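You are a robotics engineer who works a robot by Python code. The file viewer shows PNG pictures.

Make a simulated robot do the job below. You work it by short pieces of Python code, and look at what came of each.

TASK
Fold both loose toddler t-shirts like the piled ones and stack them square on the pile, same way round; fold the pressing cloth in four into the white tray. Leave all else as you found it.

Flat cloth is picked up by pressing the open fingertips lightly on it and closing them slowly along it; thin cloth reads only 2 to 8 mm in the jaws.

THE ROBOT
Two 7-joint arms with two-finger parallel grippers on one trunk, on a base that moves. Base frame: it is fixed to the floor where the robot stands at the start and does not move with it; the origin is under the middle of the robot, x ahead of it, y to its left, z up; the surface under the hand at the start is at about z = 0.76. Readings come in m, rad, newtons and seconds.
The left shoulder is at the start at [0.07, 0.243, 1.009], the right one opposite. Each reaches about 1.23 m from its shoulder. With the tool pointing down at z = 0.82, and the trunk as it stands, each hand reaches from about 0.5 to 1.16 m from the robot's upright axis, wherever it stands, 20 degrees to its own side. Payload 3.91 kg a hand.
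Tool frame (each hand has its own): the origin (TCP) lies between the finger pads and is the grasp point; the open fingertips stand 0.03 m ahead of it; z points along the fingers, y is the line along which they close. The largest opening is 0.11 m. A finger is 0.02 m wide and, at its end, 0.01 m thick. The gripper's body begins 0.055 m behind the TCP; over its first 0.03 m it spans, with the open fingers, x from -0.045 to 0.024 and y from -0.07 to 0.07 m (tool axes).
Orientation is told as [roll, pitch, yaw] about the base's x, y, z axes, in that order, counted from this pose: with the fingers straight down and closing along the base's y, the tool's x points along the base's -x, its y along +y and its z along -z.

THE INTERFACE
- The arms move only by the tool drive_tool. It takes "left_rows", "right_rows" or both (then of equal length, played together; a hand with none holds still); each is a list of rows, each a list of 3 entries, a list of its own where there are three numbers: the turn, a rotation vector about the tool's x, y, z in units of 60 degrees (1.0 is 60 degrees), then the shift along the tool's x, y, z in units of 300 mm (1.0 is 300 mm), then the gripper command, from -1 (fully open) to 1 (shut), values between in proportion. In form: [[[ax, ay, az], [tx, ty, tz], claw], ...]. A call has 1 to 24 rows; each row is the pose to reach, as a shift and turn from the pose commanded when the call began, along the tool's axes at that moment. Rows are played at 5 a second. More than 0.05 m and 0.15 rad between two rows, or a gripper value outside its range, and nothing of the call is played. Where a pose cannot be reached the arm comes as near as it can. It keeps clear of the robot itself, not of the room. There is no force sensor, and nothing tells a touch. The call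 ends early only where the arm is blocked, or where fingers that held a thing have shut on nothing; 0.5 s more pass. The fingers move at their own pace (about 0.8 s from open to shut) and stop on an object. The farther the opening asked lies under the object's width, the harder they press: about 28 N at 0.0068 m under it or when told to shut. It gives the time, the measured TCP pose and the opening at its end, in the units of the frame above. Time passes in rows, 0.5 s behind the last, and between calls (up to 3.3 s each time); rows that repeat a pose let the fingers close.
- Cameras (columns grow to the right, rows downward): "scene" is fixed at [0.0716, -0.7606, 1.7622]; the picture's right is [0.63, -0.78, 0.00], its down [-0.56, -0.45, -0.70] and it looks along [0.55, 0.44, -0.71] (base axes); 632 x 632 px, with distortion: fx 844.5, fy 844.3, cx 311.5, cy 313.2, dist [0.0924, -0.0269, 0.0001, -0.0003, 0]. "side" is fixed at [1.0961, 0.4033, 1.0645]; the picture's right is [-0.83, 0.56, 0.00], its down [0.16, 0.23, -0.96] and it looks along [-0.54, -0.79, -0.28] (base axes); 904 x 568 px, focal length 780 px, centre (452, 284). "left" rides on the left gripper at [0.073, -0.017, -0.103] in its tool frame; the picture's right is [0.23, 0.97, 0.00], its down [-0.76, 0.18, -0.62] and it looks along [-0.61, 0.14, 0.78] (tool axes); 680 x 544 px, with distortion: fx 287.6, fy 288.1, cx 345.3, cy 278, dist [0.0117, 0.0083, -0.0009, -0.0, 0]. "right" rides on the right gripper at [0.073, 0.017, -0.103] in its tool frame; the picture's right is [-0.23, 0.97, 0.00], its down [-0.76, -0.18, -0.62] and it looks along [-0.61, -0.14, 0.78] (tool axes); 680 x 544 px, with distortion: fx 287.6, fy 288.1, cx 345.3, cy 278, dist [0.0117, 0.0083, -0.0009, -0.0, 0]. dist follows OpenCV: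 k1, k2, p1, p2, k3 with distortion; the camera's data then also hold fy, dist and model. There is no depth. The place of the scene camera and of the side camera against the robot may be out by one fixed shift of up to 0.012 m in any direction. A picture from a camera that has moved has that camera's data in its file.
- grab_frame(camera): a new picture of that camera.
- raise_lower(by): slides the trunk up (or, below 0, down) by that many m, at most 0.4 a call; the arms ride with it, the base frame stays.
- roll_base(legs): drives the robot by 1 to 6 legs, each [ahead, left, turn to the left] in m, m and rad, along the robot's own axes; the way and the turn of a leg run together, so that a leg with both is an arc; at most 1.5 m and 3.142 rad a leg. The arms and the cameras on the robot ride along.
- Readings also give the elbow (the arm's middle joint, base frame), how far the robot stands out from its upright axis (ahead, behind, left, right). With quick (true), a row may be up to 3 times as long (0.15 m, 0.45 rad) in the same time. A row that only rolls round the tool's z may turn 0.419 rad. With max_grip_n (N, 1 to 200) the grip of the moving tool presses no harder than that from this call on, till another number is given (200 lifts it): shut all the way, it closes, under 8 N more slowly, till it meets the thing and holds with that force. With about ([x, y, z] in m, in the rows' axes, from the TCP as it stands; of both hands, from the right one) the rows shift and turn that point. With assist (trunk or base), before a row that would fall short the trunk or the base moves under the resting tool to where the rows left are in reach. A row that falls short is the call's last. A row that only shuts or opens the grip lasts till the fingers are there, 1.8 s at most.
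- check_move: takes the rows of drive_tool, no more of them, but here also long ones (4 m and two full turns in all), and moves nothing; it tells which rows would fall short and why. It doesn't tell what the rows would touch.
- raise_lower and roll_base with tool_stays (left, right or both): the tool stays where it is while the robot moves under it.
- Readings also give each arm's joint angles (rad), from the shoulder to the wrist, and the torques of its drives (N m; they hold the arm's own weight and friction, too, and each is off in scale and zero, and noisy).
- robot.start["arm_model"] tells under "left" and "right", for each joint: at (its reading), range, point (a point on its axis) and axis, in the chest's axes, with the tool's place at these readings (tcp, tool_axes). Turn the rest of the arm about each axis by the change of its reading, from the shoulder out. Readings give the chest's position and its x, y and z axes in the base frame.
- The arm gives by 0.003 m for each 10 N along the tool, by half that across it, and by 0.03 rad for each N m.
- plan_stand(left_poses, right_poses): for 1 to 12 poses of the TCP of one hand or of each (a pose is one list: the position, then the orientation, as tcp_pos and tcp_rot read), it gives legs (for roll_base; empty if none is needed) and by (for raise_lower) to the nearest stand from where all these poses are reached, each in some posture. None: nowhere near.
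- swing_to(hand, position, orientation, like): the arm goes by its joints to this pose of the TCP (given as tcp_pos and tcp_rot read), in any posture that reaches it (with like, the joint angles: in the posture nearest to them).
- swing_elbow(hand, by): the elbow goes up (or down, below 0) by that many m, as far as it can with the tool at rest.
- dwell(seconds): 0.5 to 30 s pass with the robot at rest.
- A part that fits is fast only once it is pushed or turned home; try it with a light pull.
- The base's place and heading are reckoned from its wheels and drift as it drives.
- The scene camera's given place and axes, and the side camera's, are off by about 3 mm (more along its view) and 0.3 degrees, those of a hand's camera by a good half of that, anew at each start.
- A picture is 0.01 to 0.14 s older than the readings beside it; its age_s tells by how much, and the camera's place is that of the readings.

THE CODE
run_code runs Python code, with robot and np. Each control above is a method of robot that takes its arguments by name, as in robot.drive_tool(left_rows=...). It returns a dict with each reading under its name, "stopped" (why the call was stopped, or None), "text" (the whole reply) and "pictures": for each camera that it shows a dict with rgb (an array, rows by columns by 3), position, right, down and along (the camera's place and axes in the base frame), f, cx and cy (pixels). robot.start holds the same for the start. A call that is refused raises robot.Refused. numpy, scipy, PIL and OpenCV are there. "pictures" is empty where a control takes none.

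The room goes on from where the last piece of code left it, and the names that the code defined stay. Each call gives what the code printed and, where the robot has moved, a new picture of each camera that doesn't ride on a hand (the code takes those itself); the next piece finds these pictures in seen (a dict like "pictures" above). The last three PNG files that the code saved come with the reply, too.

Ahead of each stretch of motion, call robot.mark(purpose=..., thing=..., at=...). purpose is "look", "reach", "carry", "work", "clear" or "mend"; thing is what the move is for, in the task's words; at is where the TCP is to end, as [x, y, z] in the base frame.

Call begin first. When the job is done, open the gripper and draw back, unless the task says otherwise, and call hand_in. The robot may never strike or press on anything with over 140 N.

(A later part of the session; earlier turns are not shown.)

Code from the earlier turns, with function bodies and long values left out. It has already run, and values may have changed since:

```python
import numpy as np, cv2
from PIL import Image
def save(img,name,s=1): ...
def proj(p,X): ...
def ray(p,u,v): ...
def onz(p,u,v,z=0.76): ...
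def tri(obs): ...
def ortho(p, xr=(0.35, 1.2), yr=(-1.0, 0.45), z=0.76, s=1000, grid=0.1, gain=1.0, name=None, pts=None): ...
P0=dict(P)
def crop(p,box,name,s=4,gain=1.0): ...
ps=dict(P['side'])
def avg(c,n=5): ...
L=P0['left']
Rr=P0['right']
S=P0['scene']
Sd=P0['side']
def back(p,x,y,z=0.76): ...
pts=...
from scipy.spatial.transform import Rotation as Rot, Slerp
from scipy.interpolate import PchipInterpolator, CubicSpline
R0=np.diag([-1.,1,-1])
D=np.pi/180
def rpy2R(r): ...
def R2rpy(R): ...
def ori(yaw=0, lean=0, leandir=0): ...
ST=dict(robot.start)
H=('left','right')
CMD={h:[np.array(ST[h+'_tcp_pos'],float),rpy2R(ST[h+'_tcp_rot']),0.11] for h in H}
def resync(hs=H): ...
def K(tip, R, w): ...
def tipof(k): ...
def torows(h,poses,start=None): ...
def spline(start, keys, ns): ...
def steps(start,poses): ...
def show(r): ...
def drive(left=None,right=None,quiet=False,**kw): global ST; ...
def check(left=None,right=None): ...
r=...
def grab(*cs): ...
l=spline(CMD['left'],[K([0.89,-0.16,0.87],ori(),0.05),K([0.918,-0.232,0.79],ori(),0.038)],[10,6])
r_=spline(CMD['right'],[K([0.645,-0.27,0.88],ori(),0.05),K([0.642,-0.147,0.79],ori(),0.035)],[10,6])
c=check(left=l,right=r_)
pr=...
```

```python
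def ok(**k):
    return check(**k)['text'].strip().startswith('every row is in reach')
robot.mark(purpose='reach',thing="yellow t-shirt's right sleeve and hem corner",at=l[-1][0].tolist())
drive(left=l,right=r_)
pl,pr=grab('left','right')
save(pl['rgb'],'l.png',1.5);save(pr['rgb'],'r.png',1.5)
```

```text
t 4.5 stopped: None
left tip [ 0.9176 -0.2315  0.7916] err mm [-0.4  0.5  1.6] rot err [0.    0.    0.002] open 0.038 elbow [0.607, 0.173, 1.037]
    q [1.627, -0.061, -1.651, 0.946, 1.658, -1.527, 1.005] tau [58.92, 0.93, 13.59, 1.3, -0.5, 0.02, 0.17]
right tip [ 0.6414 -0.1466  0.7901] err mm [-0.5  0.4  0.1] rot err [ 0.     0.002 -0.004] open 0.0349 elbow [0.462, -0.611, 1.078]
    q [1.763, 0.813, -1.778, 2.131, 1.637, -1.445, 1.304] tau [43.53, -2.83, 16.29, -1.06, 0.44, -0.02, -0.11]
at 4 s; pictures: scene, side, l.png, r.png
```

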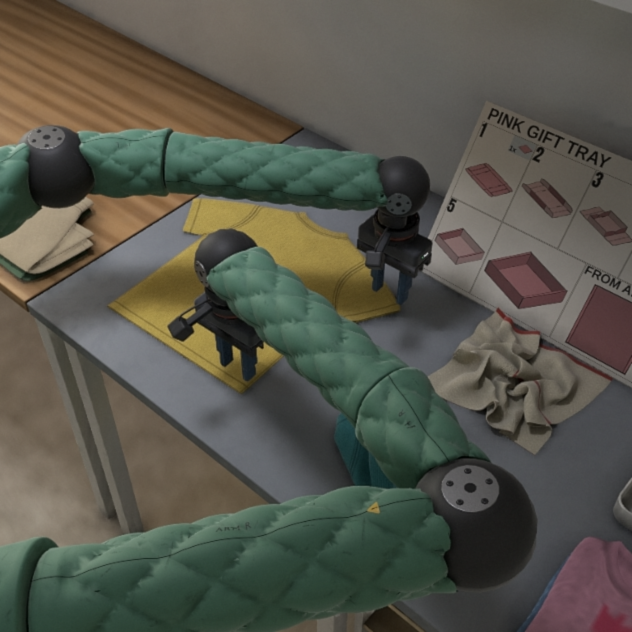

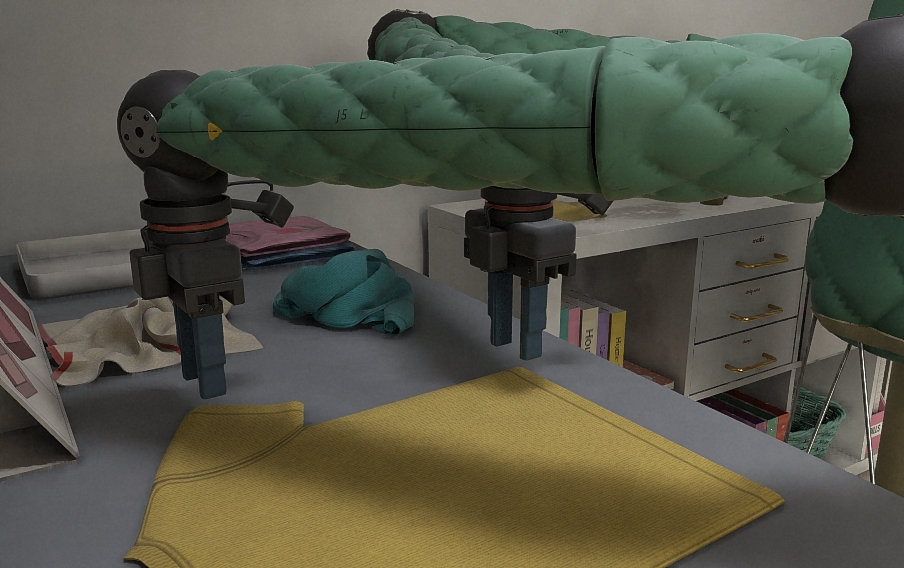

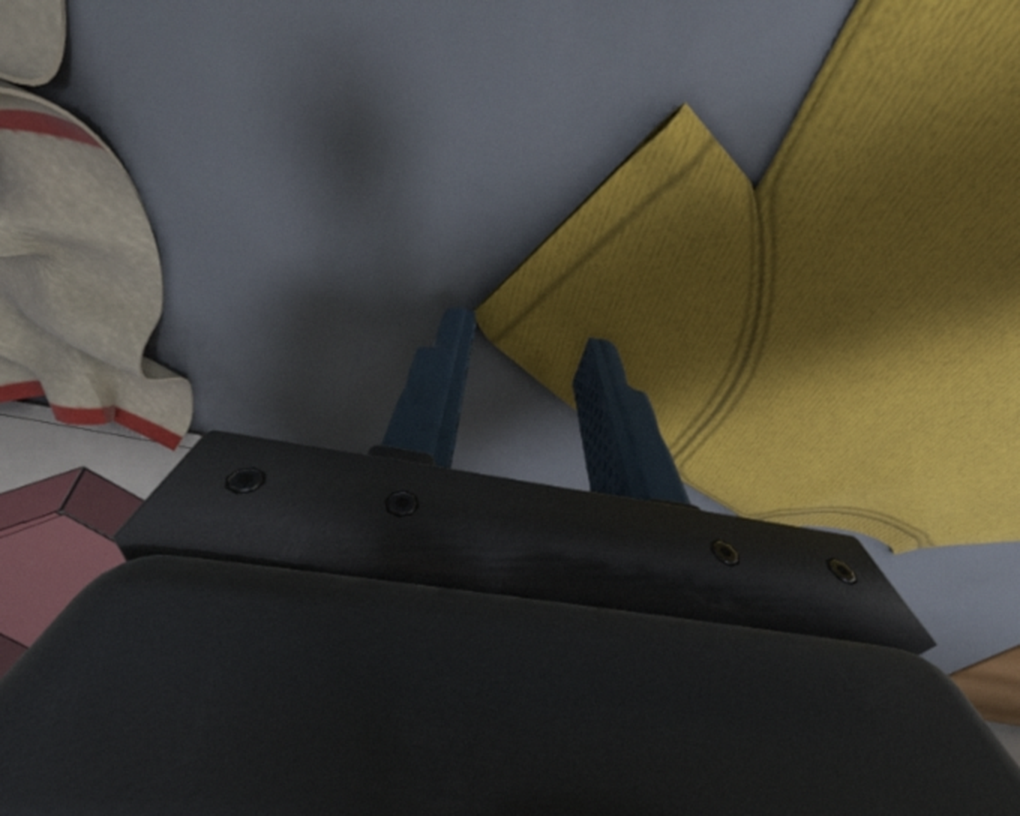

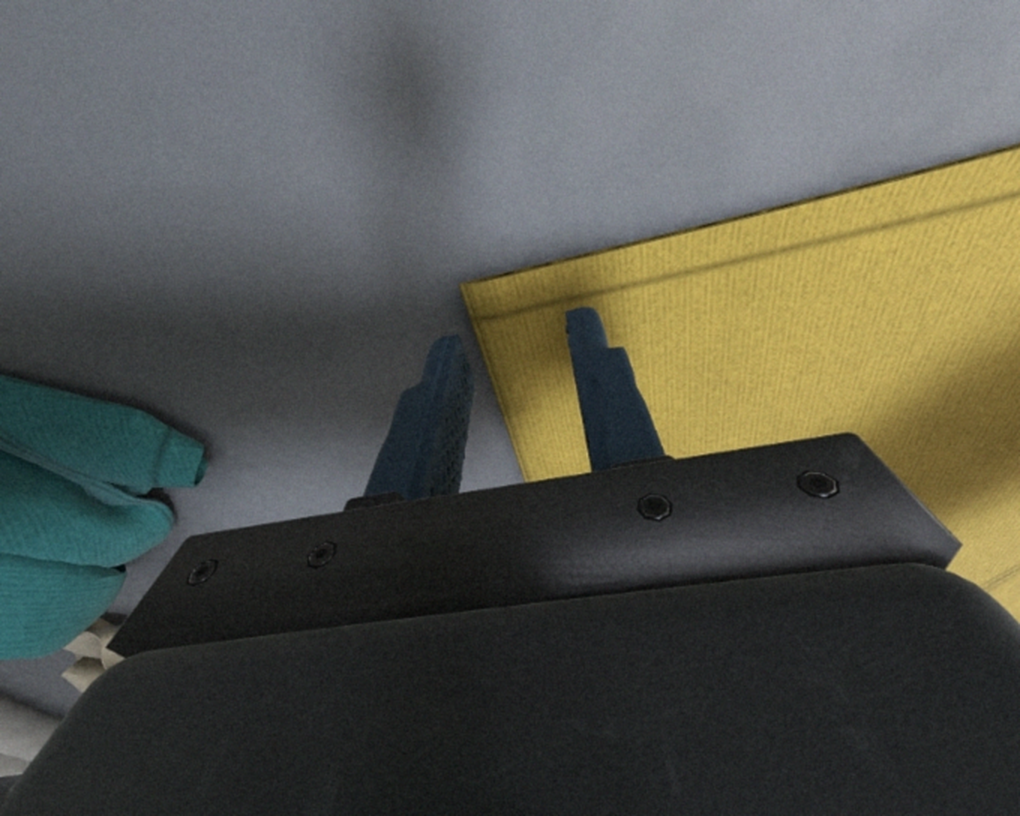

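```python
P1=dict(seen); P1['left']=pl; P1['right']=pr
for k,o in {'cuff low':[(L,124/1.6,197/1.6),(pl,685/1.5,103/1.5)],'armpit':[(L,196/1.6,235/1.6),(pl,756/1.5,186/1.5)],'cuff top':[(L,86/1.6,299/1.6),(pl,474/1.5,315/1.5)],
            'hem':[(pr,461/1.5,284/1.5),(Sd,520,366.5)]}.items():
    X,e=tri(o); print(k,X.round(4),np.round(e,4))
print(onz(pr,461/1.5,284/1.5,0.762),onz(pr,1019/1.5,147/1.5,0.762),onz(pl,474/1.5,315/1.5,0.762))
ortho(seen['scene'],xr=(0.5,1.15),yr=(-0.9,-0.25),name='o1.png',gain=1.5,s=1500,grid=0.05)
print(ST['chest position'],ST['robot x, y, heading'])
```

```text
cuff low [ 0.8408 -0.1974  0.7632] [0.0004 0.0004]
armpit [ 0.8559 -0.162   0.7595] [0.0006 0.0006]
cuff top [ 0.9229 -0.248   0.7613] [0.0012 0.0012]
hem [ 0.6256 -0.1633  0.7609] [0.0008 0.0008]
[ 0.62577141 -0.16371522  0.762     ] [0.62587439 0.01849341 0.762     ] [ 0.92386435 -0.24789546  0.762     ]
[0.011, -0.0034, 1.0088] [-0.0029, 0.0014, -0.002]
at 4 s; pictures: o1.png
```

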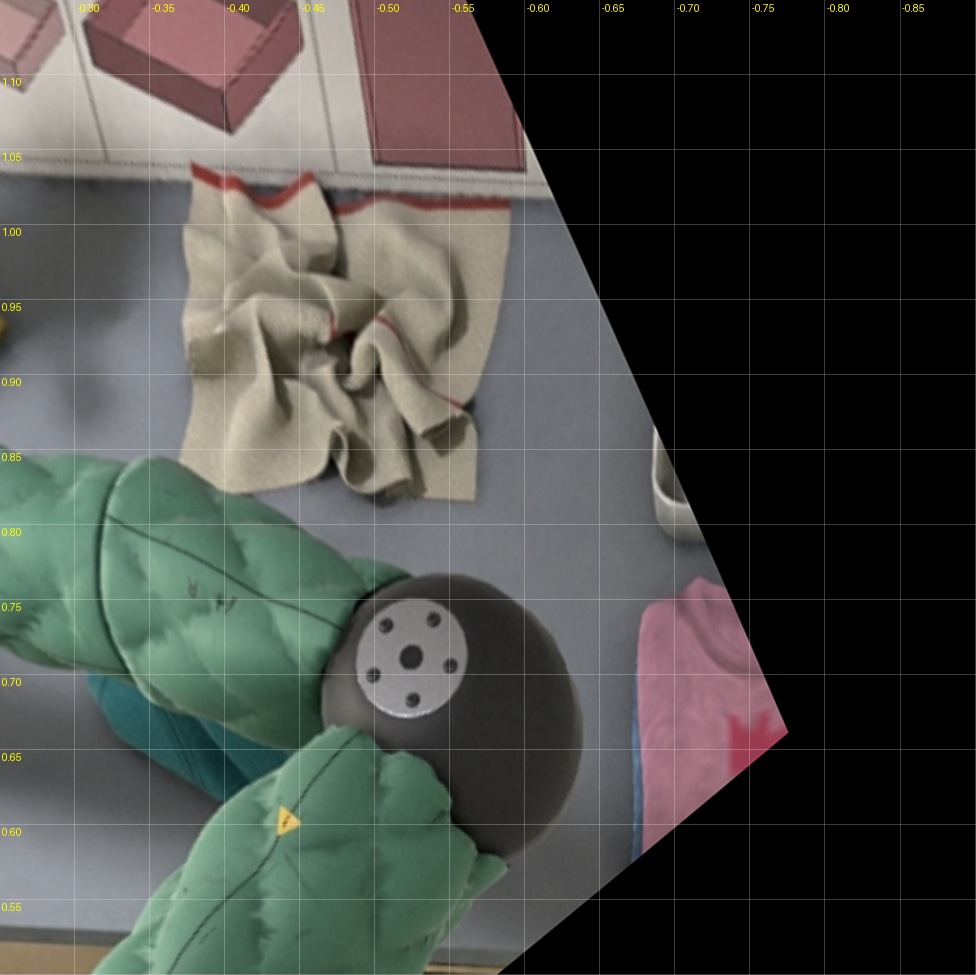

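```python
CMD['left'][0]=CMD['left'][0]+np.array([-0.0004,0.0005,0.0016]); CMD['right'][0]=CMD['right'][0]+np.array([-0.0005,0.0004,0])
l=spline(CMD['left'],[K([0.918,-0.231,0.767],ori(),0.038),K([0.918,-0.231,0.7575],ori(),0.038)],[2,3])
r_=spline(CMD['right'],[K([0.642,-0.149,0.767],ori(),0.035),K([0.642,-0.149,0.7575],ori(),0.035)],[2,3])
drive(left=l,right=r_)
pl,pr=grab('left','right')
def pair(pl,pr,name='h.png',box=(190,90,520,380),s=2.2,gain=1.2):
    ims=[Image.fromarray(np.clip(p['rgb']*float(gain),0,255).astype(np.uint8)).crop(box) for p in (pl,pr)]
    W,Hh=ims[0].size; I=Image.new('RGB',(2*W,Hh)); I.paste(ims[0],(0,0)); I.paste(ims[1],(W,0))
    I.resize((int(2*W*s),int(Hh*s)),Image.LANCZOS).save(name)
pair(pl,pr)
```

```text
t 5.8 stopped: None
left tip [ 0.9176 -0.2307  0.7622] err mm [-0.5  0.2  4.7] rot err [ 0.004 -0.003  0.002] open 0.038 elbow [0.607, 0.171, 1.018]
    q [1.593, -0.065, -1.656, 0.937, 1.632, -1.508, 1.002] tau [49.95, -2.01, 8.8, 1.42, -0.14, 0.19, 0.15]
right tip [ 0.6419 -0.1489  0.7619] err mm [-0.2  0.   4.4] rot err [ 0.005 -0.002 -0.003] open 0.0347 elbow [0.463, -0.611, 1.067]
    q [1.74, 0.815, -1.812, 2.128, 1.599, -1.405, 1.3] tau [36.77, -3.2, 10.24, -0.5, 0.42, 0.07, -0.07]
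at 6 s; pictures: scene, side, h.png
```

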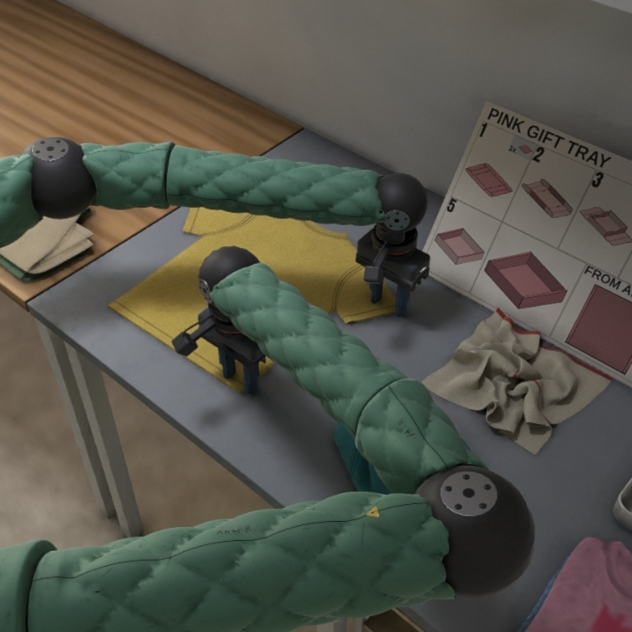

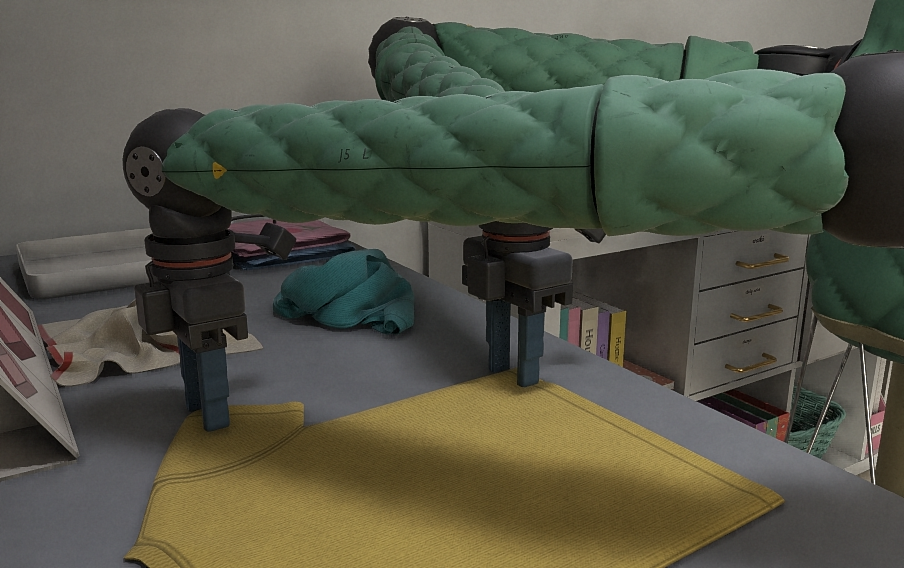

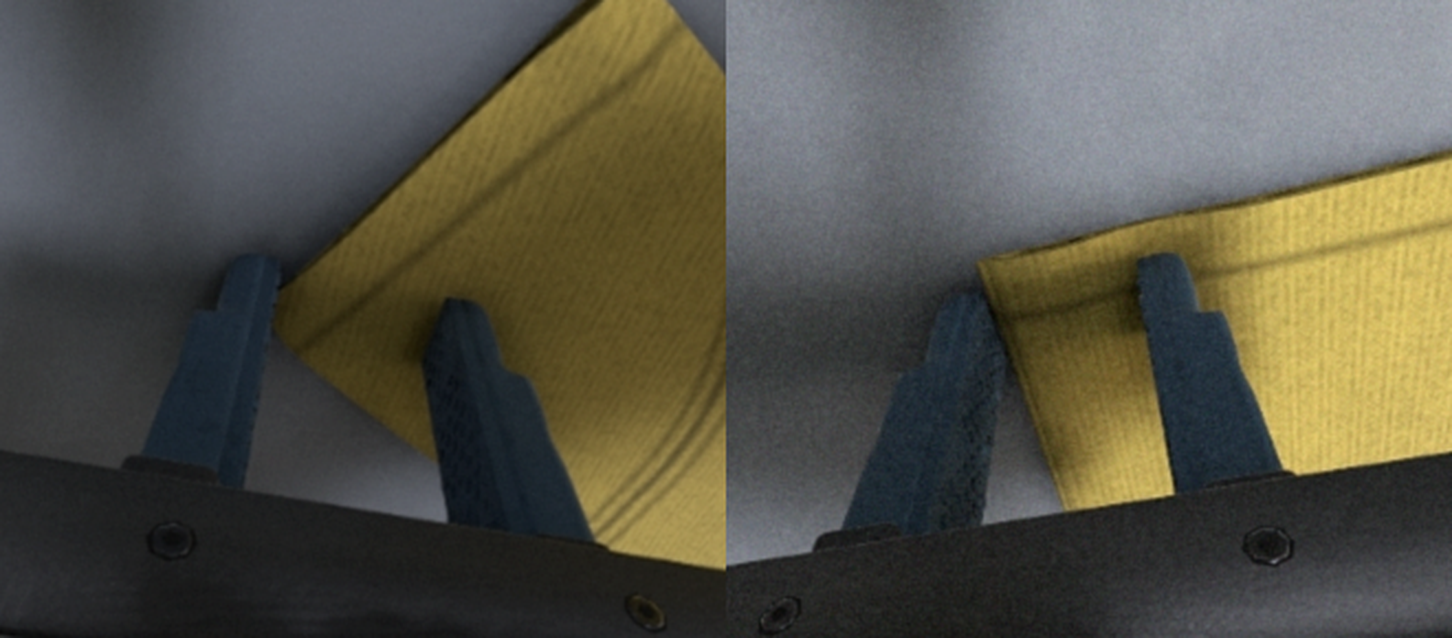

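```python
def closing(h,indir,z,n=7,wend=0.005,frac=1.0,hold=2):
    # close while the TCP follows the inner finger
    p,R,w0=CMD[h]; t0=tipof(CMD[h]); out=[]; indir=np.array(indir,float)
    for i in range(1,n+1):
        w=w0*(1-i/n); t=t0+indir*frac*(w0-max(w,wend))/2; t[2]=z
        out.append(K(t,R,w))
    return out+[out[-1]]*hold
l=closing('left',[0,1,0],0.7598); r_=closing('right',[0,1,0],0.7598)
drive(left=l,right=r_)
pl,pr=grab('left','right'); pair(pl,pr)
```

```text
t 8.3 stopped: None
left tip [ 0.9173 -0.2145  0.7624] err mm [-0.8 -0.1  2.6] rot err [ 0.004 -0.002 -0.002] open 0.0031 elbow [0.6089, 0.189, 1.018]
    q [1.593, -0.03, -1.651, 0.979, 1.627, -1.51, 1.005] tau [53.66, -0.36, 9.81, 1.71, -0.33, -0.05, 0.24]
right tip [ 0.6418 -0.1337  0.7623] err mm [-0.3  0.3  2.5] rot err [-0.    -0.002 -0.002] open 0.0034 elbow [0.474, -0.599, 1.067]
    q [1.737, 0.785, -1.803, 2.122, 1.599, -1.412, 1.325] tau [41.21, -2.26, 13.61, -0.71, 0.13, 0.08, -0.06]
at 8 s; pictures: scene, side, h.png
```

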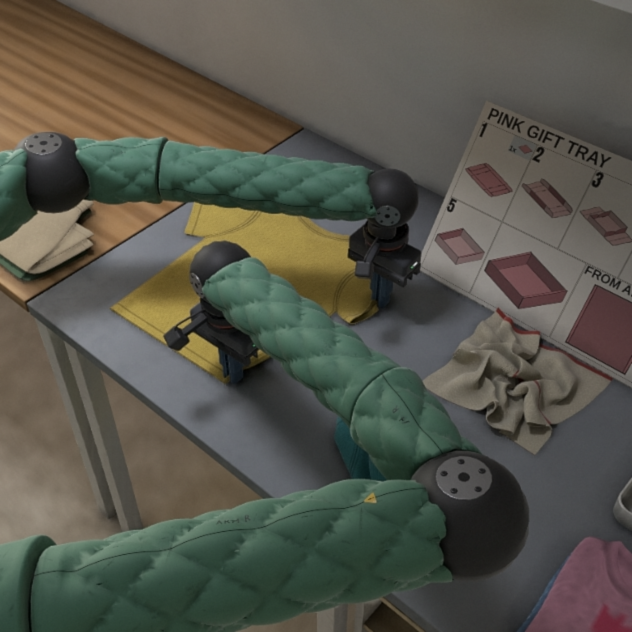

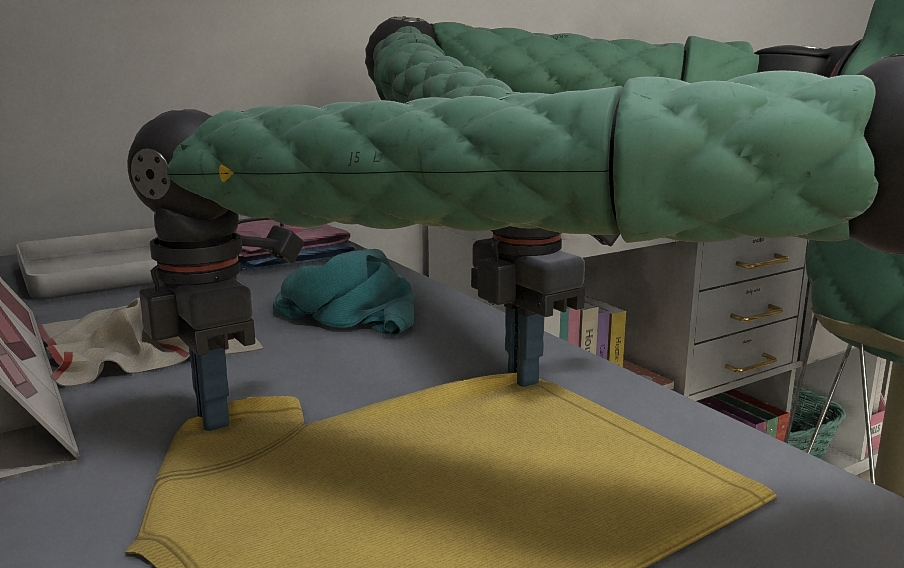

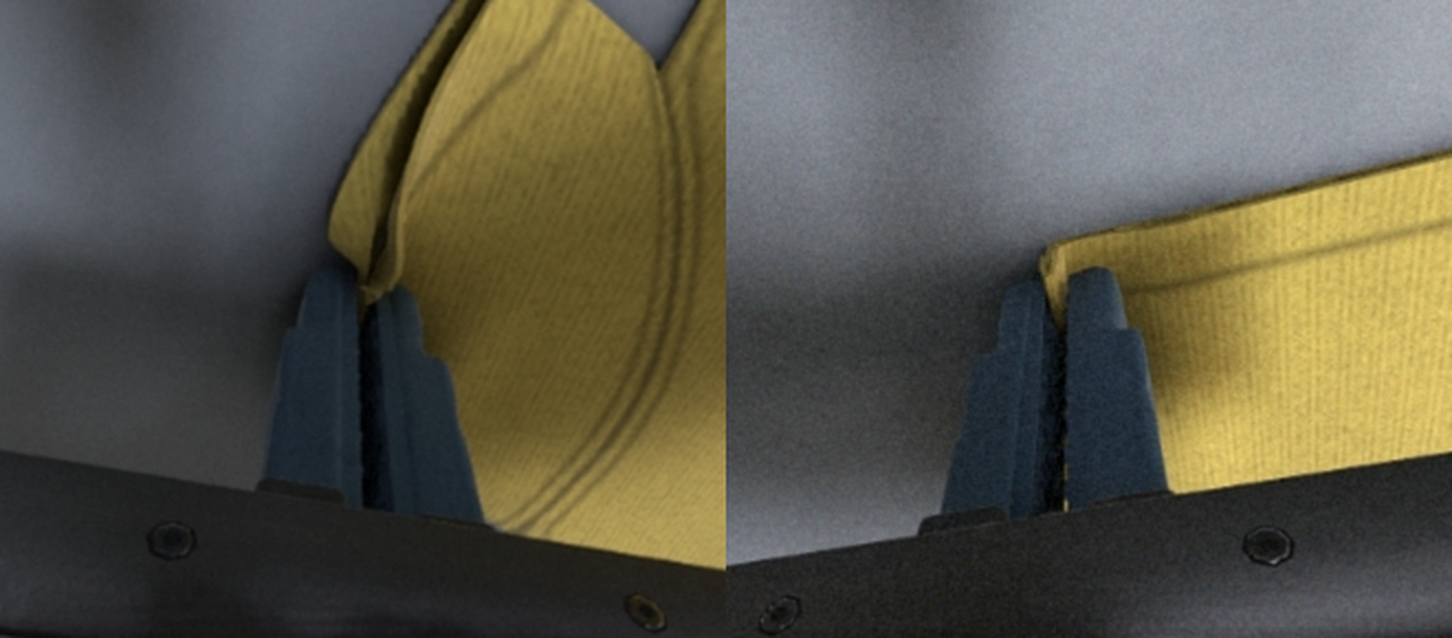

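```python
print(onz(seen['side'],784,502,0.762),onz(seen['side'],776,497,0.762))
def arc(h,end,n,hfrac=0.9,lean=45,leandir=90,yaw0=0,yaw1=0,w=0.0,lean0=0,hmin=0.0):
    t0=tipof(CMD[h]).copy(); t0[2]=max(t0[2],0.762); end=np.array(end,float); d=np.linalg.norm((end-t0)[:2])/2; out=[]
    for i in range(1,n+1):
        s=i/n; s=0.5*s+0.5*(3*s*s-2*s**3); a=np.pi*s; u=(1-np.cos(a))/2
        t=t0+(end-t0)*u; t[2]+=max(hfrac*d,hmin)*np.sin(a)
        out.append(K(t,ori(yaw0+(yaw1-yaw0)*s,lean0+(lean-lean0)*s,leandir),w))
    return out
l=arc('left',[0.918,0.010,0.776],16,hfrac=0.85); r_=arc('right',[0.642,-0.068,0.777],16,hfrac=0.85)
print(steps(CMD['left'],l),steps(CMD['right'],r_))
if ok(left=l,right=r_):
    robot.mark(purpose='work',thing="yellow t-shirt: fold the right side in",at=l[-1][0].tolist())
    drive(left=l,right=r_)
    pl,pr=grab('left','right'); save(pl['rgb'],'l.png',1.3);save(pr['rgb'],'r.png',1.3)
```

```text
[0.63100839 0.13708636 0.762     ] [0.62989097 0.13004344 0.762     ]
(np.float64(0.029166966955096046), 0.06116748391693998) (np.float64(0.009913836015177247), 0.06116748391693998)
every row is in reach
t 12.7 stopped: None
left tip [0.917  0.01   0.7757] err mm [-1.  -0.  -0.3] rot err [-0.002  0.    -0.002] open 0.0029 elbow [0.536, 0.498, 0.901]
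    q [1.319, 0.557, -1.295, 1.401, 1.908, -1.114, 0.689] tau [55.04, 1.34, 16.36, 6.73, 0.06, 0.74, 0.11]
right tip [ 0.6406 -0.0673  0.7782] err mm [-1.5  0.7  1.2] rot err [ 0.001 -0.003  0.   ] open 0.0034 elbow [0.573, -0.349, 1.181]
    q [1.936, 0.258, -2.103, 1.934, 1.737, -1.838, 1.538] tau [49.97, 0.66, 14.04, -2.58, 0.4, -0.9, -0.07]
at 13 s; pictures: scene, side, l.png, r.png
```

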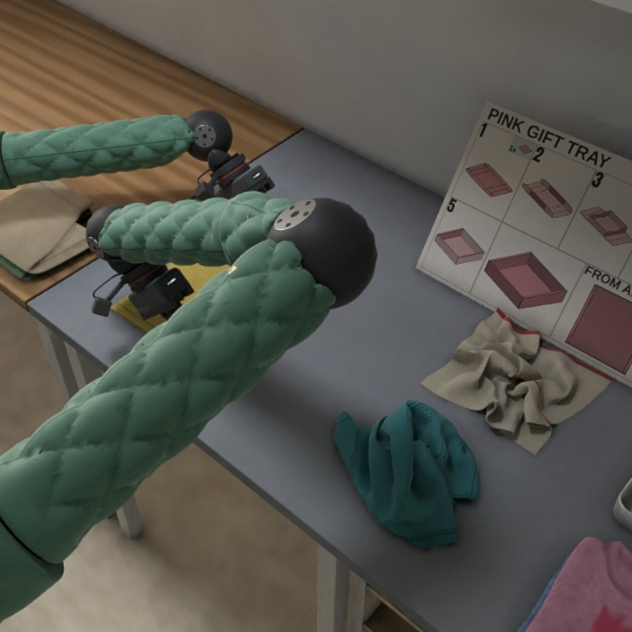

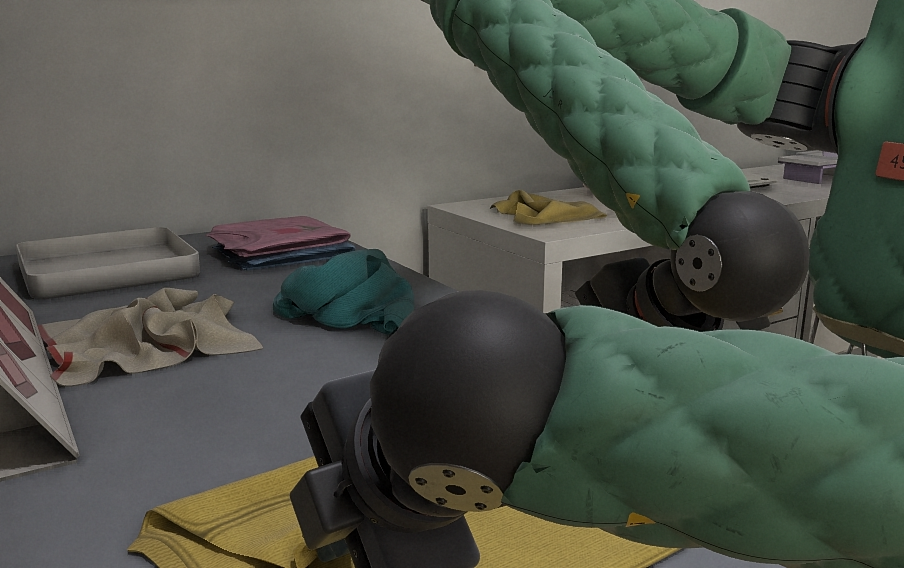

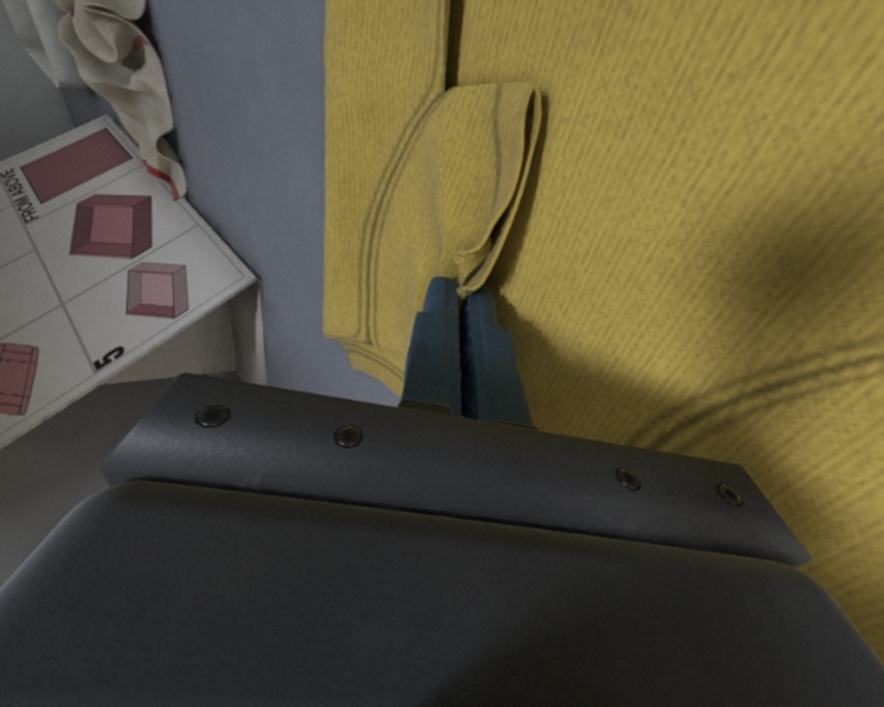

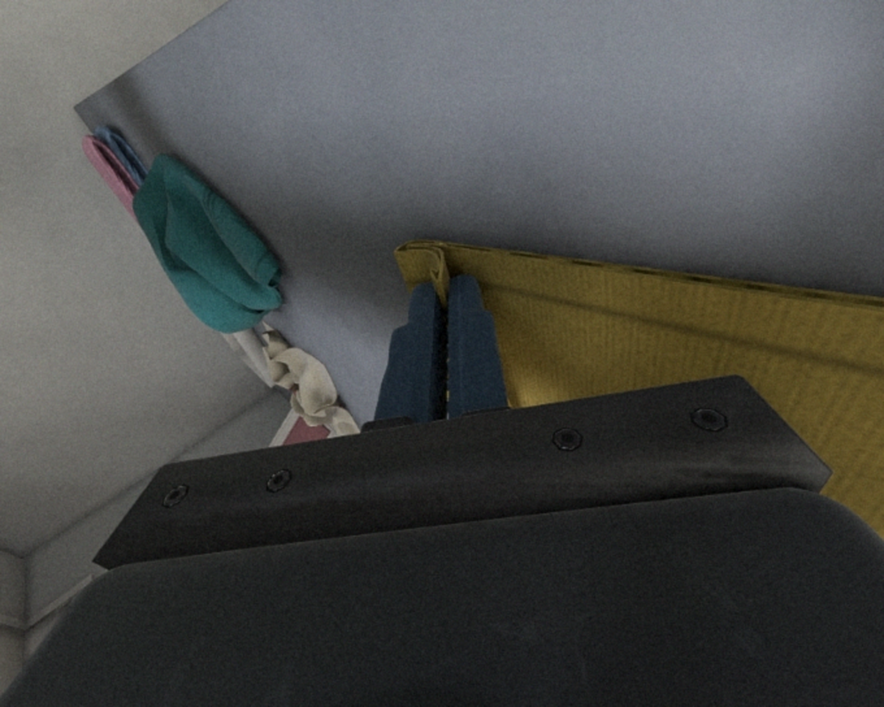

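```python
def multi(items,name):
    ims=[i for i in items]; W=sum(i.width for i in ims); Hh=max(i.height for i in ims)
    I=Image.new('RGB',(W,Hh)); x=0
    for i in ims: I.paste(i,(x,0)); x+=i.width
    I.save(name)
multi([ortho(p,xr=(0.58,1.08),yr=(-0.2,0.25),z=0.765,s=1500,grid=0.05,gain=1.3) for p in (pl,pr)],'o1.png')
print(onz(pl,324/1.3,335/1.3,0.765),onz(pl,325/1.3,5/1.3,0.765),onz(pr,395/1.3,251/1.3,0.765))
```

```text
[ 1.0098196  -0.09754594  0.765     ] [ 0.83956261 -0.102597    0.765     ] [ 0.63222202 -0.11357373  0.765     ]
at 13 s; pictures: o1.png
```

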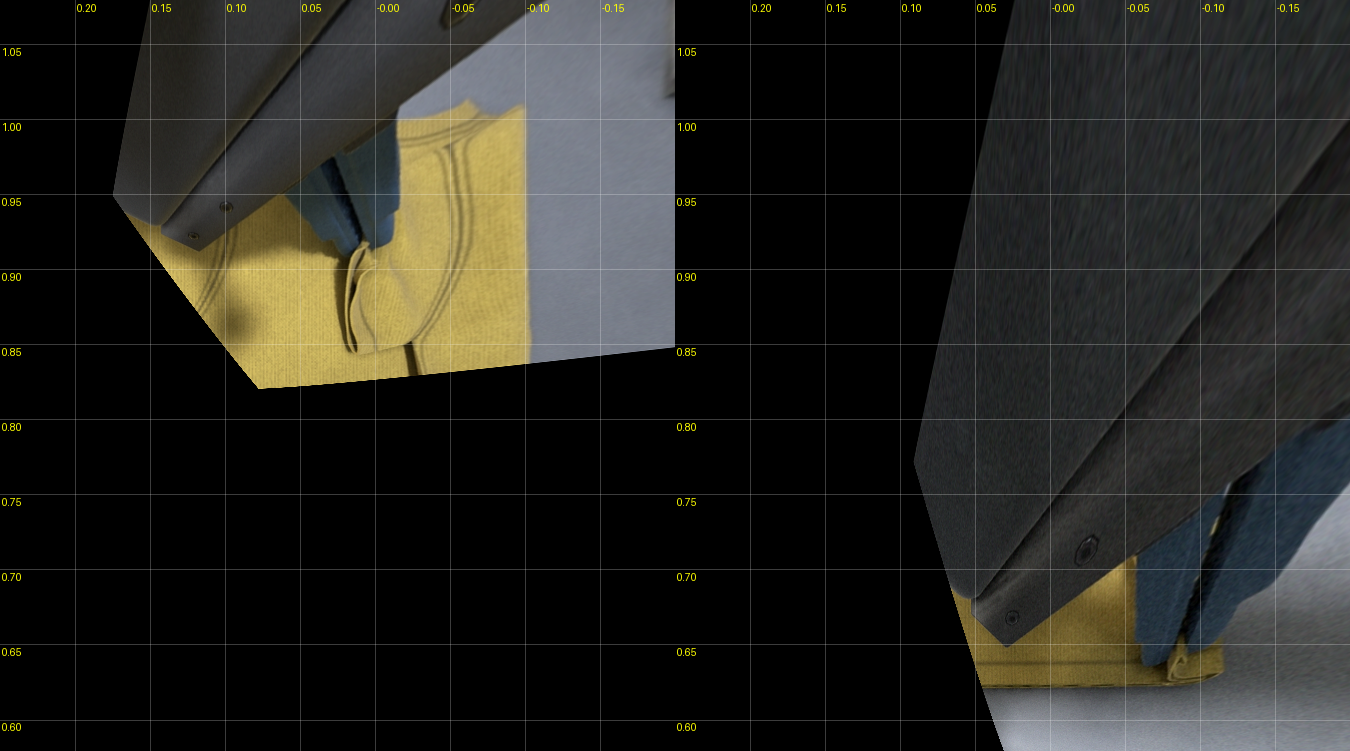

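```python
Ra=ori(0,45,90)
l=spline(CMD['left'],[K([0.918,0.011,0.776],Ra,0.0)],[2]); r_=spline(CMD['right'],[K([0.642,-0.055,0.776],Ra,0.0)],[2])
def release(start,leandir,lean,yaw=0,w=0.024,n=3,back=0.04,nb=4):
    R=ori(yaw,lean,leandir); t=tipof(start); u=np.array([np.cos(leandir*D),np.sin(leandir*D),0]); up=np.array([0,0,1.])
    ny=-u*np.cos(lean*D)+up*np.sin(lean*D)   # away from the lower finger
    out=[K(t+ny*(w-0.004)/2*i/n*(1 if lean>10 else 0),R,0.004+(w-0.004)*i/n) for i in range(1,n+1)]
    t=tipof(out[-1]); out.append(out[-1])
    out+=[K(t+(u*np.sin(lean*D)+up*np.cos(lean*D))*back*i/nb,R,w) for i in range(1,nb+1)]
    return out
l+=release(l[-1],90,45); r_+=release(r_[-1],90,45)
l+=spline(l[-1],[K([0.918,0.12,0.84],ori(0,20,90),0.03),K([0.918,0.207,0.80],ori(),0.038)],[5,6])
r_+=spline(r_[-1],[K([0.642,0.05,0.835],ori(0,20,90),0.03),K([0.642,0.118,0.80],ori(),0.035)],[5,6])
print(len(l),steps(CMD['left'],l),steps(CMD['right'],r_))
if ok(left=l,right=r_):
    robot.mark(purpose='reach',thing="yellow t-shirt: let go, on to the left sleeve and hem corner",at=l[-1][0].tolist())
    drive(left=l,right=r_)
    pl,pr=grab('left','right'); save(pl['rgb'],'l.png',1.3);save(pr['rgb'],'r.png',1.3)
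    multi([ortho(p,xr=(0.58,1.08),yr=(-0.17,0.28),z=0.763,s=1500,grid=0.05,gain=1.3) for p in (pl,pr)],'o1.png')
```

```text
21 (np.float64(0.020638934344596953), 0.08726646259971668) (np.float64(0.01981423320317982), 0.08726646259971668)
every row is in reach
t 18.1 stopped: None
left tip [0.9176 0.2072 0.7995] err mm [-0.3  0.3 -0.5] rot err [-0.004  0.002  0.   ] open 0.0378 elbow [0.527, 0.533, 1.028]
    q [1.613, 0.634, -1.597, 1.419, 1.6, -1.567, 0.785] tau [54.3, -1.53, 16.95, 1.45, -0.38, 0.1, 0.11]
right tip [0.642  0.1175 0.8008] err mm [ 0.  -0.2  0.8] rot err [-0.009  0.    -0.002] open 0.0346 elbow [0.579, -0.365, 1.15]
    q [1.861, 0.295, -1.845, 1.899, 1.768, -1.316, 1.543] tau [51.33, 1.17, 16.79, -2.9, 0.41, -0.08, -0.08]
at 18 s; pictures: scene, side, l.png, r.png, o1.png
```

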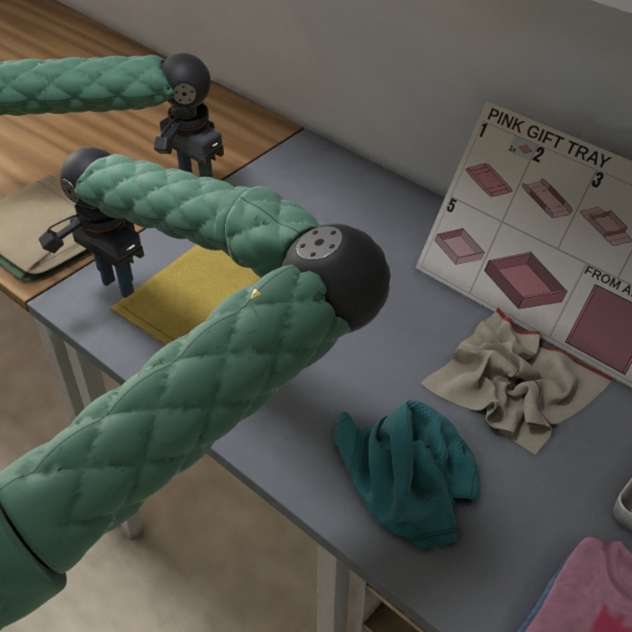

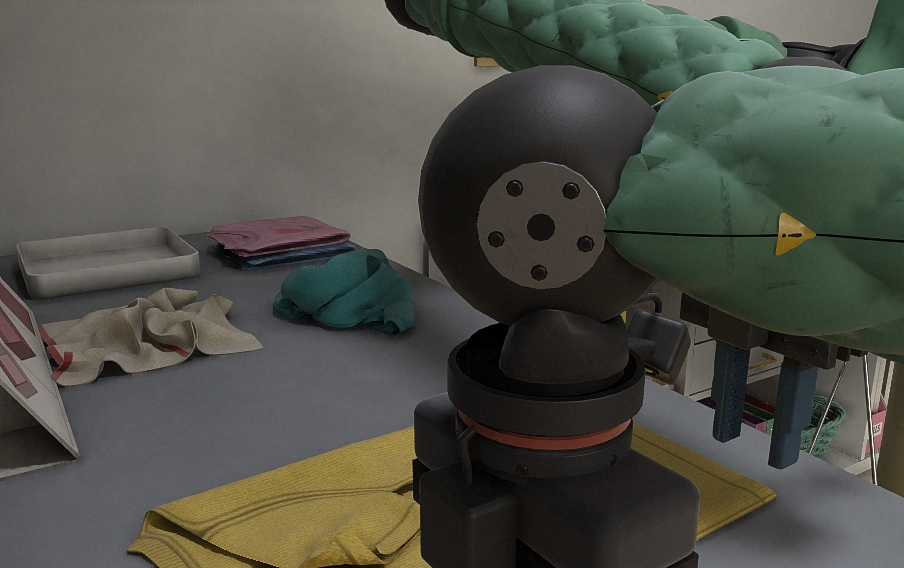

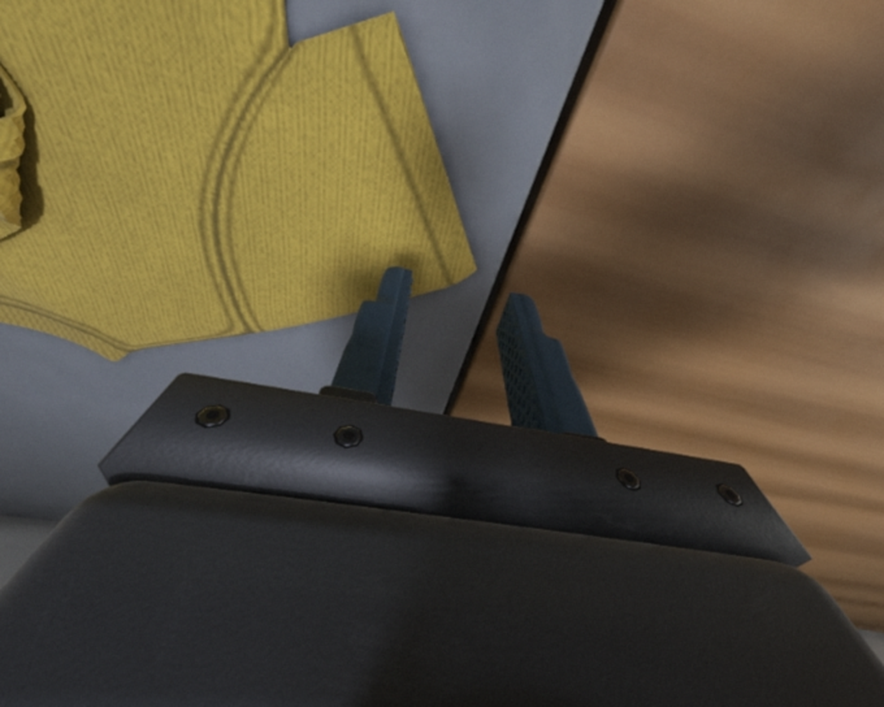

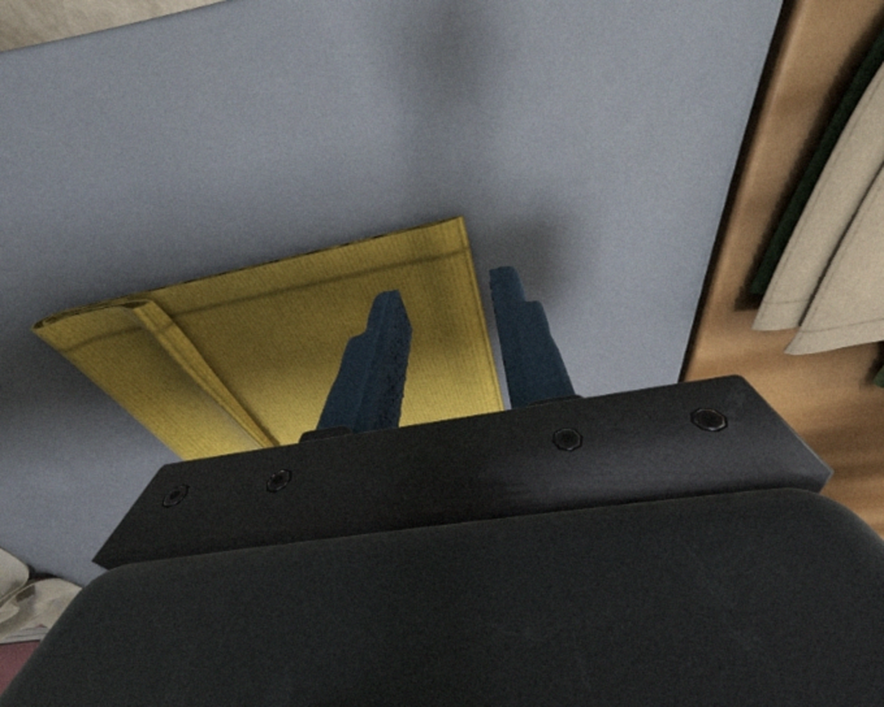

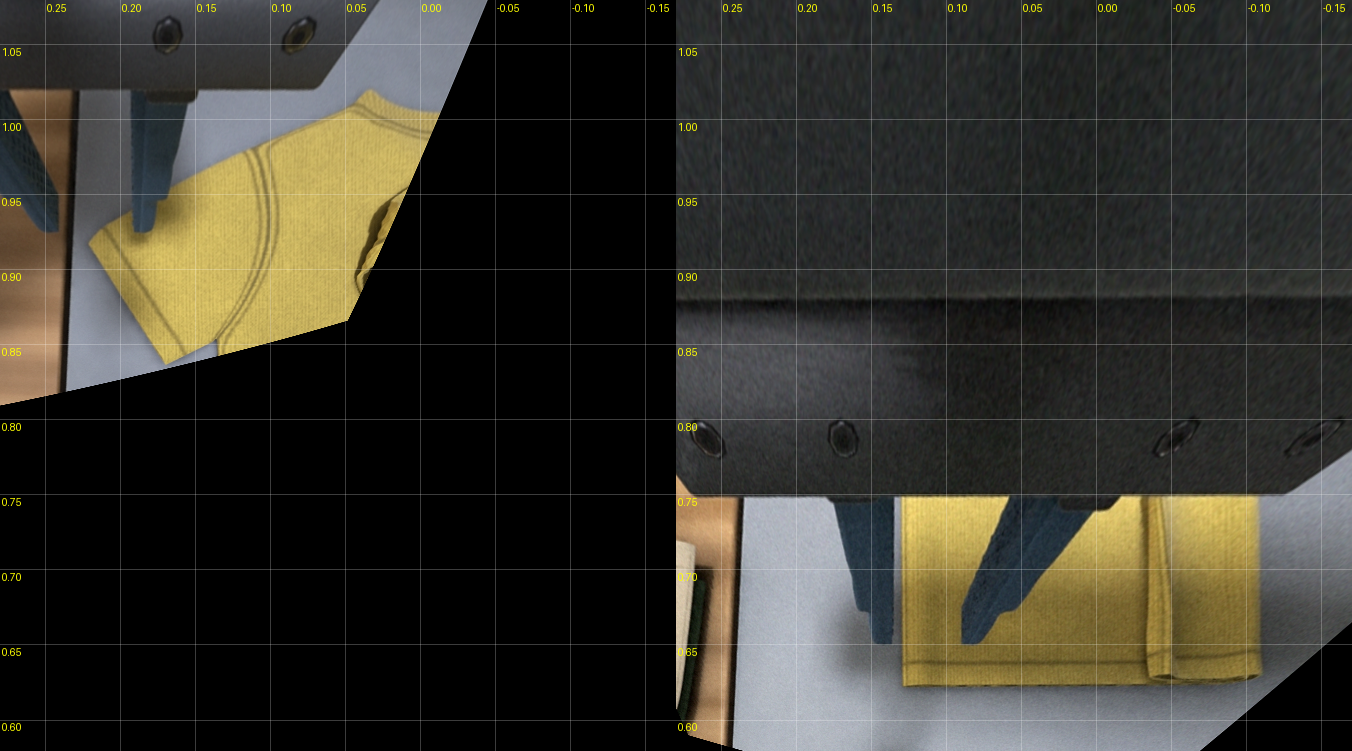

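```python
def pinch_rows(start,tip,R,w,indir,zp=0.7605,n=7,nd=(2,3),zapp=None,frac=1.0,wend=0.004,hold=2):
    tip=np.array([tip[0],tip[1],zp],float); indir=np.array(indir,float)
    out=spline(start,[K(tip+[0,0,(zapp or zp+0.011)-zp],R,w),K(tip,R,w)],list(nd))
    for i in range(1,n+2):
        wm=w*(1-min(i,n)/n); wc=w*(1-(i-1)/n)
        out.append(K(tip+indir*frac*(w-max(wm,wend))/2,R,max(wc,0)))
    return out+[out[-1]]*hold
l=pinch_rows(CMD['left'],[0.915,0.2065],ori(),0.033,[0,-1,0])
r_=pinch_rows(CMD['right'],[0.640,0.1155],ori(),0.033,[0,-1,0])
robot.mark(purpose='reach',thing="yellow t-shirt's left sleeve and hem corner",at=l[-1][0].tolist())
drive(left=l,right=r_)
pl,pr=grab('left','right'); pair(pl,pr)
multi([ortho(p,xr=(0.58,1.08),yr=(-0.17,0.28),z=0.763,s=1300,grid=0.05,gain=1.3) for p in (pl,pr)],'o1.png')
```

```text
t 21.9 stopped: None
left tip [0.9149 0.192  0.7624] err mm [-0.1  0.1  1.9] rot err [-0.002  0.     0.   ] open 0.0023 elbow [0.532, 0.525, 1.007]
    q [1.567, 0.618, -1.597, 1.422, 1.566, -1.536, 0.805] tau [49.92, -0.66, 14.15, 2.0, -0.56, 0.26, 0.19]
right tip [0.64   0.1007 0.7625] err mm [-0.1 -0.2  2. ] rot err [-0.003 -0.002 -0.002] open 0.004 elbow [0.581, -0.379, 1.128]
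    q [1.822, 0.319, -1.88, 1.925, 1.709, -1.279, 1.552] tau [48.52, 0.96, 14.27, -1.96, 0.31, -0.04, 0.0]
at 22 s; pictures: scene, side, h.png, o1.png
```

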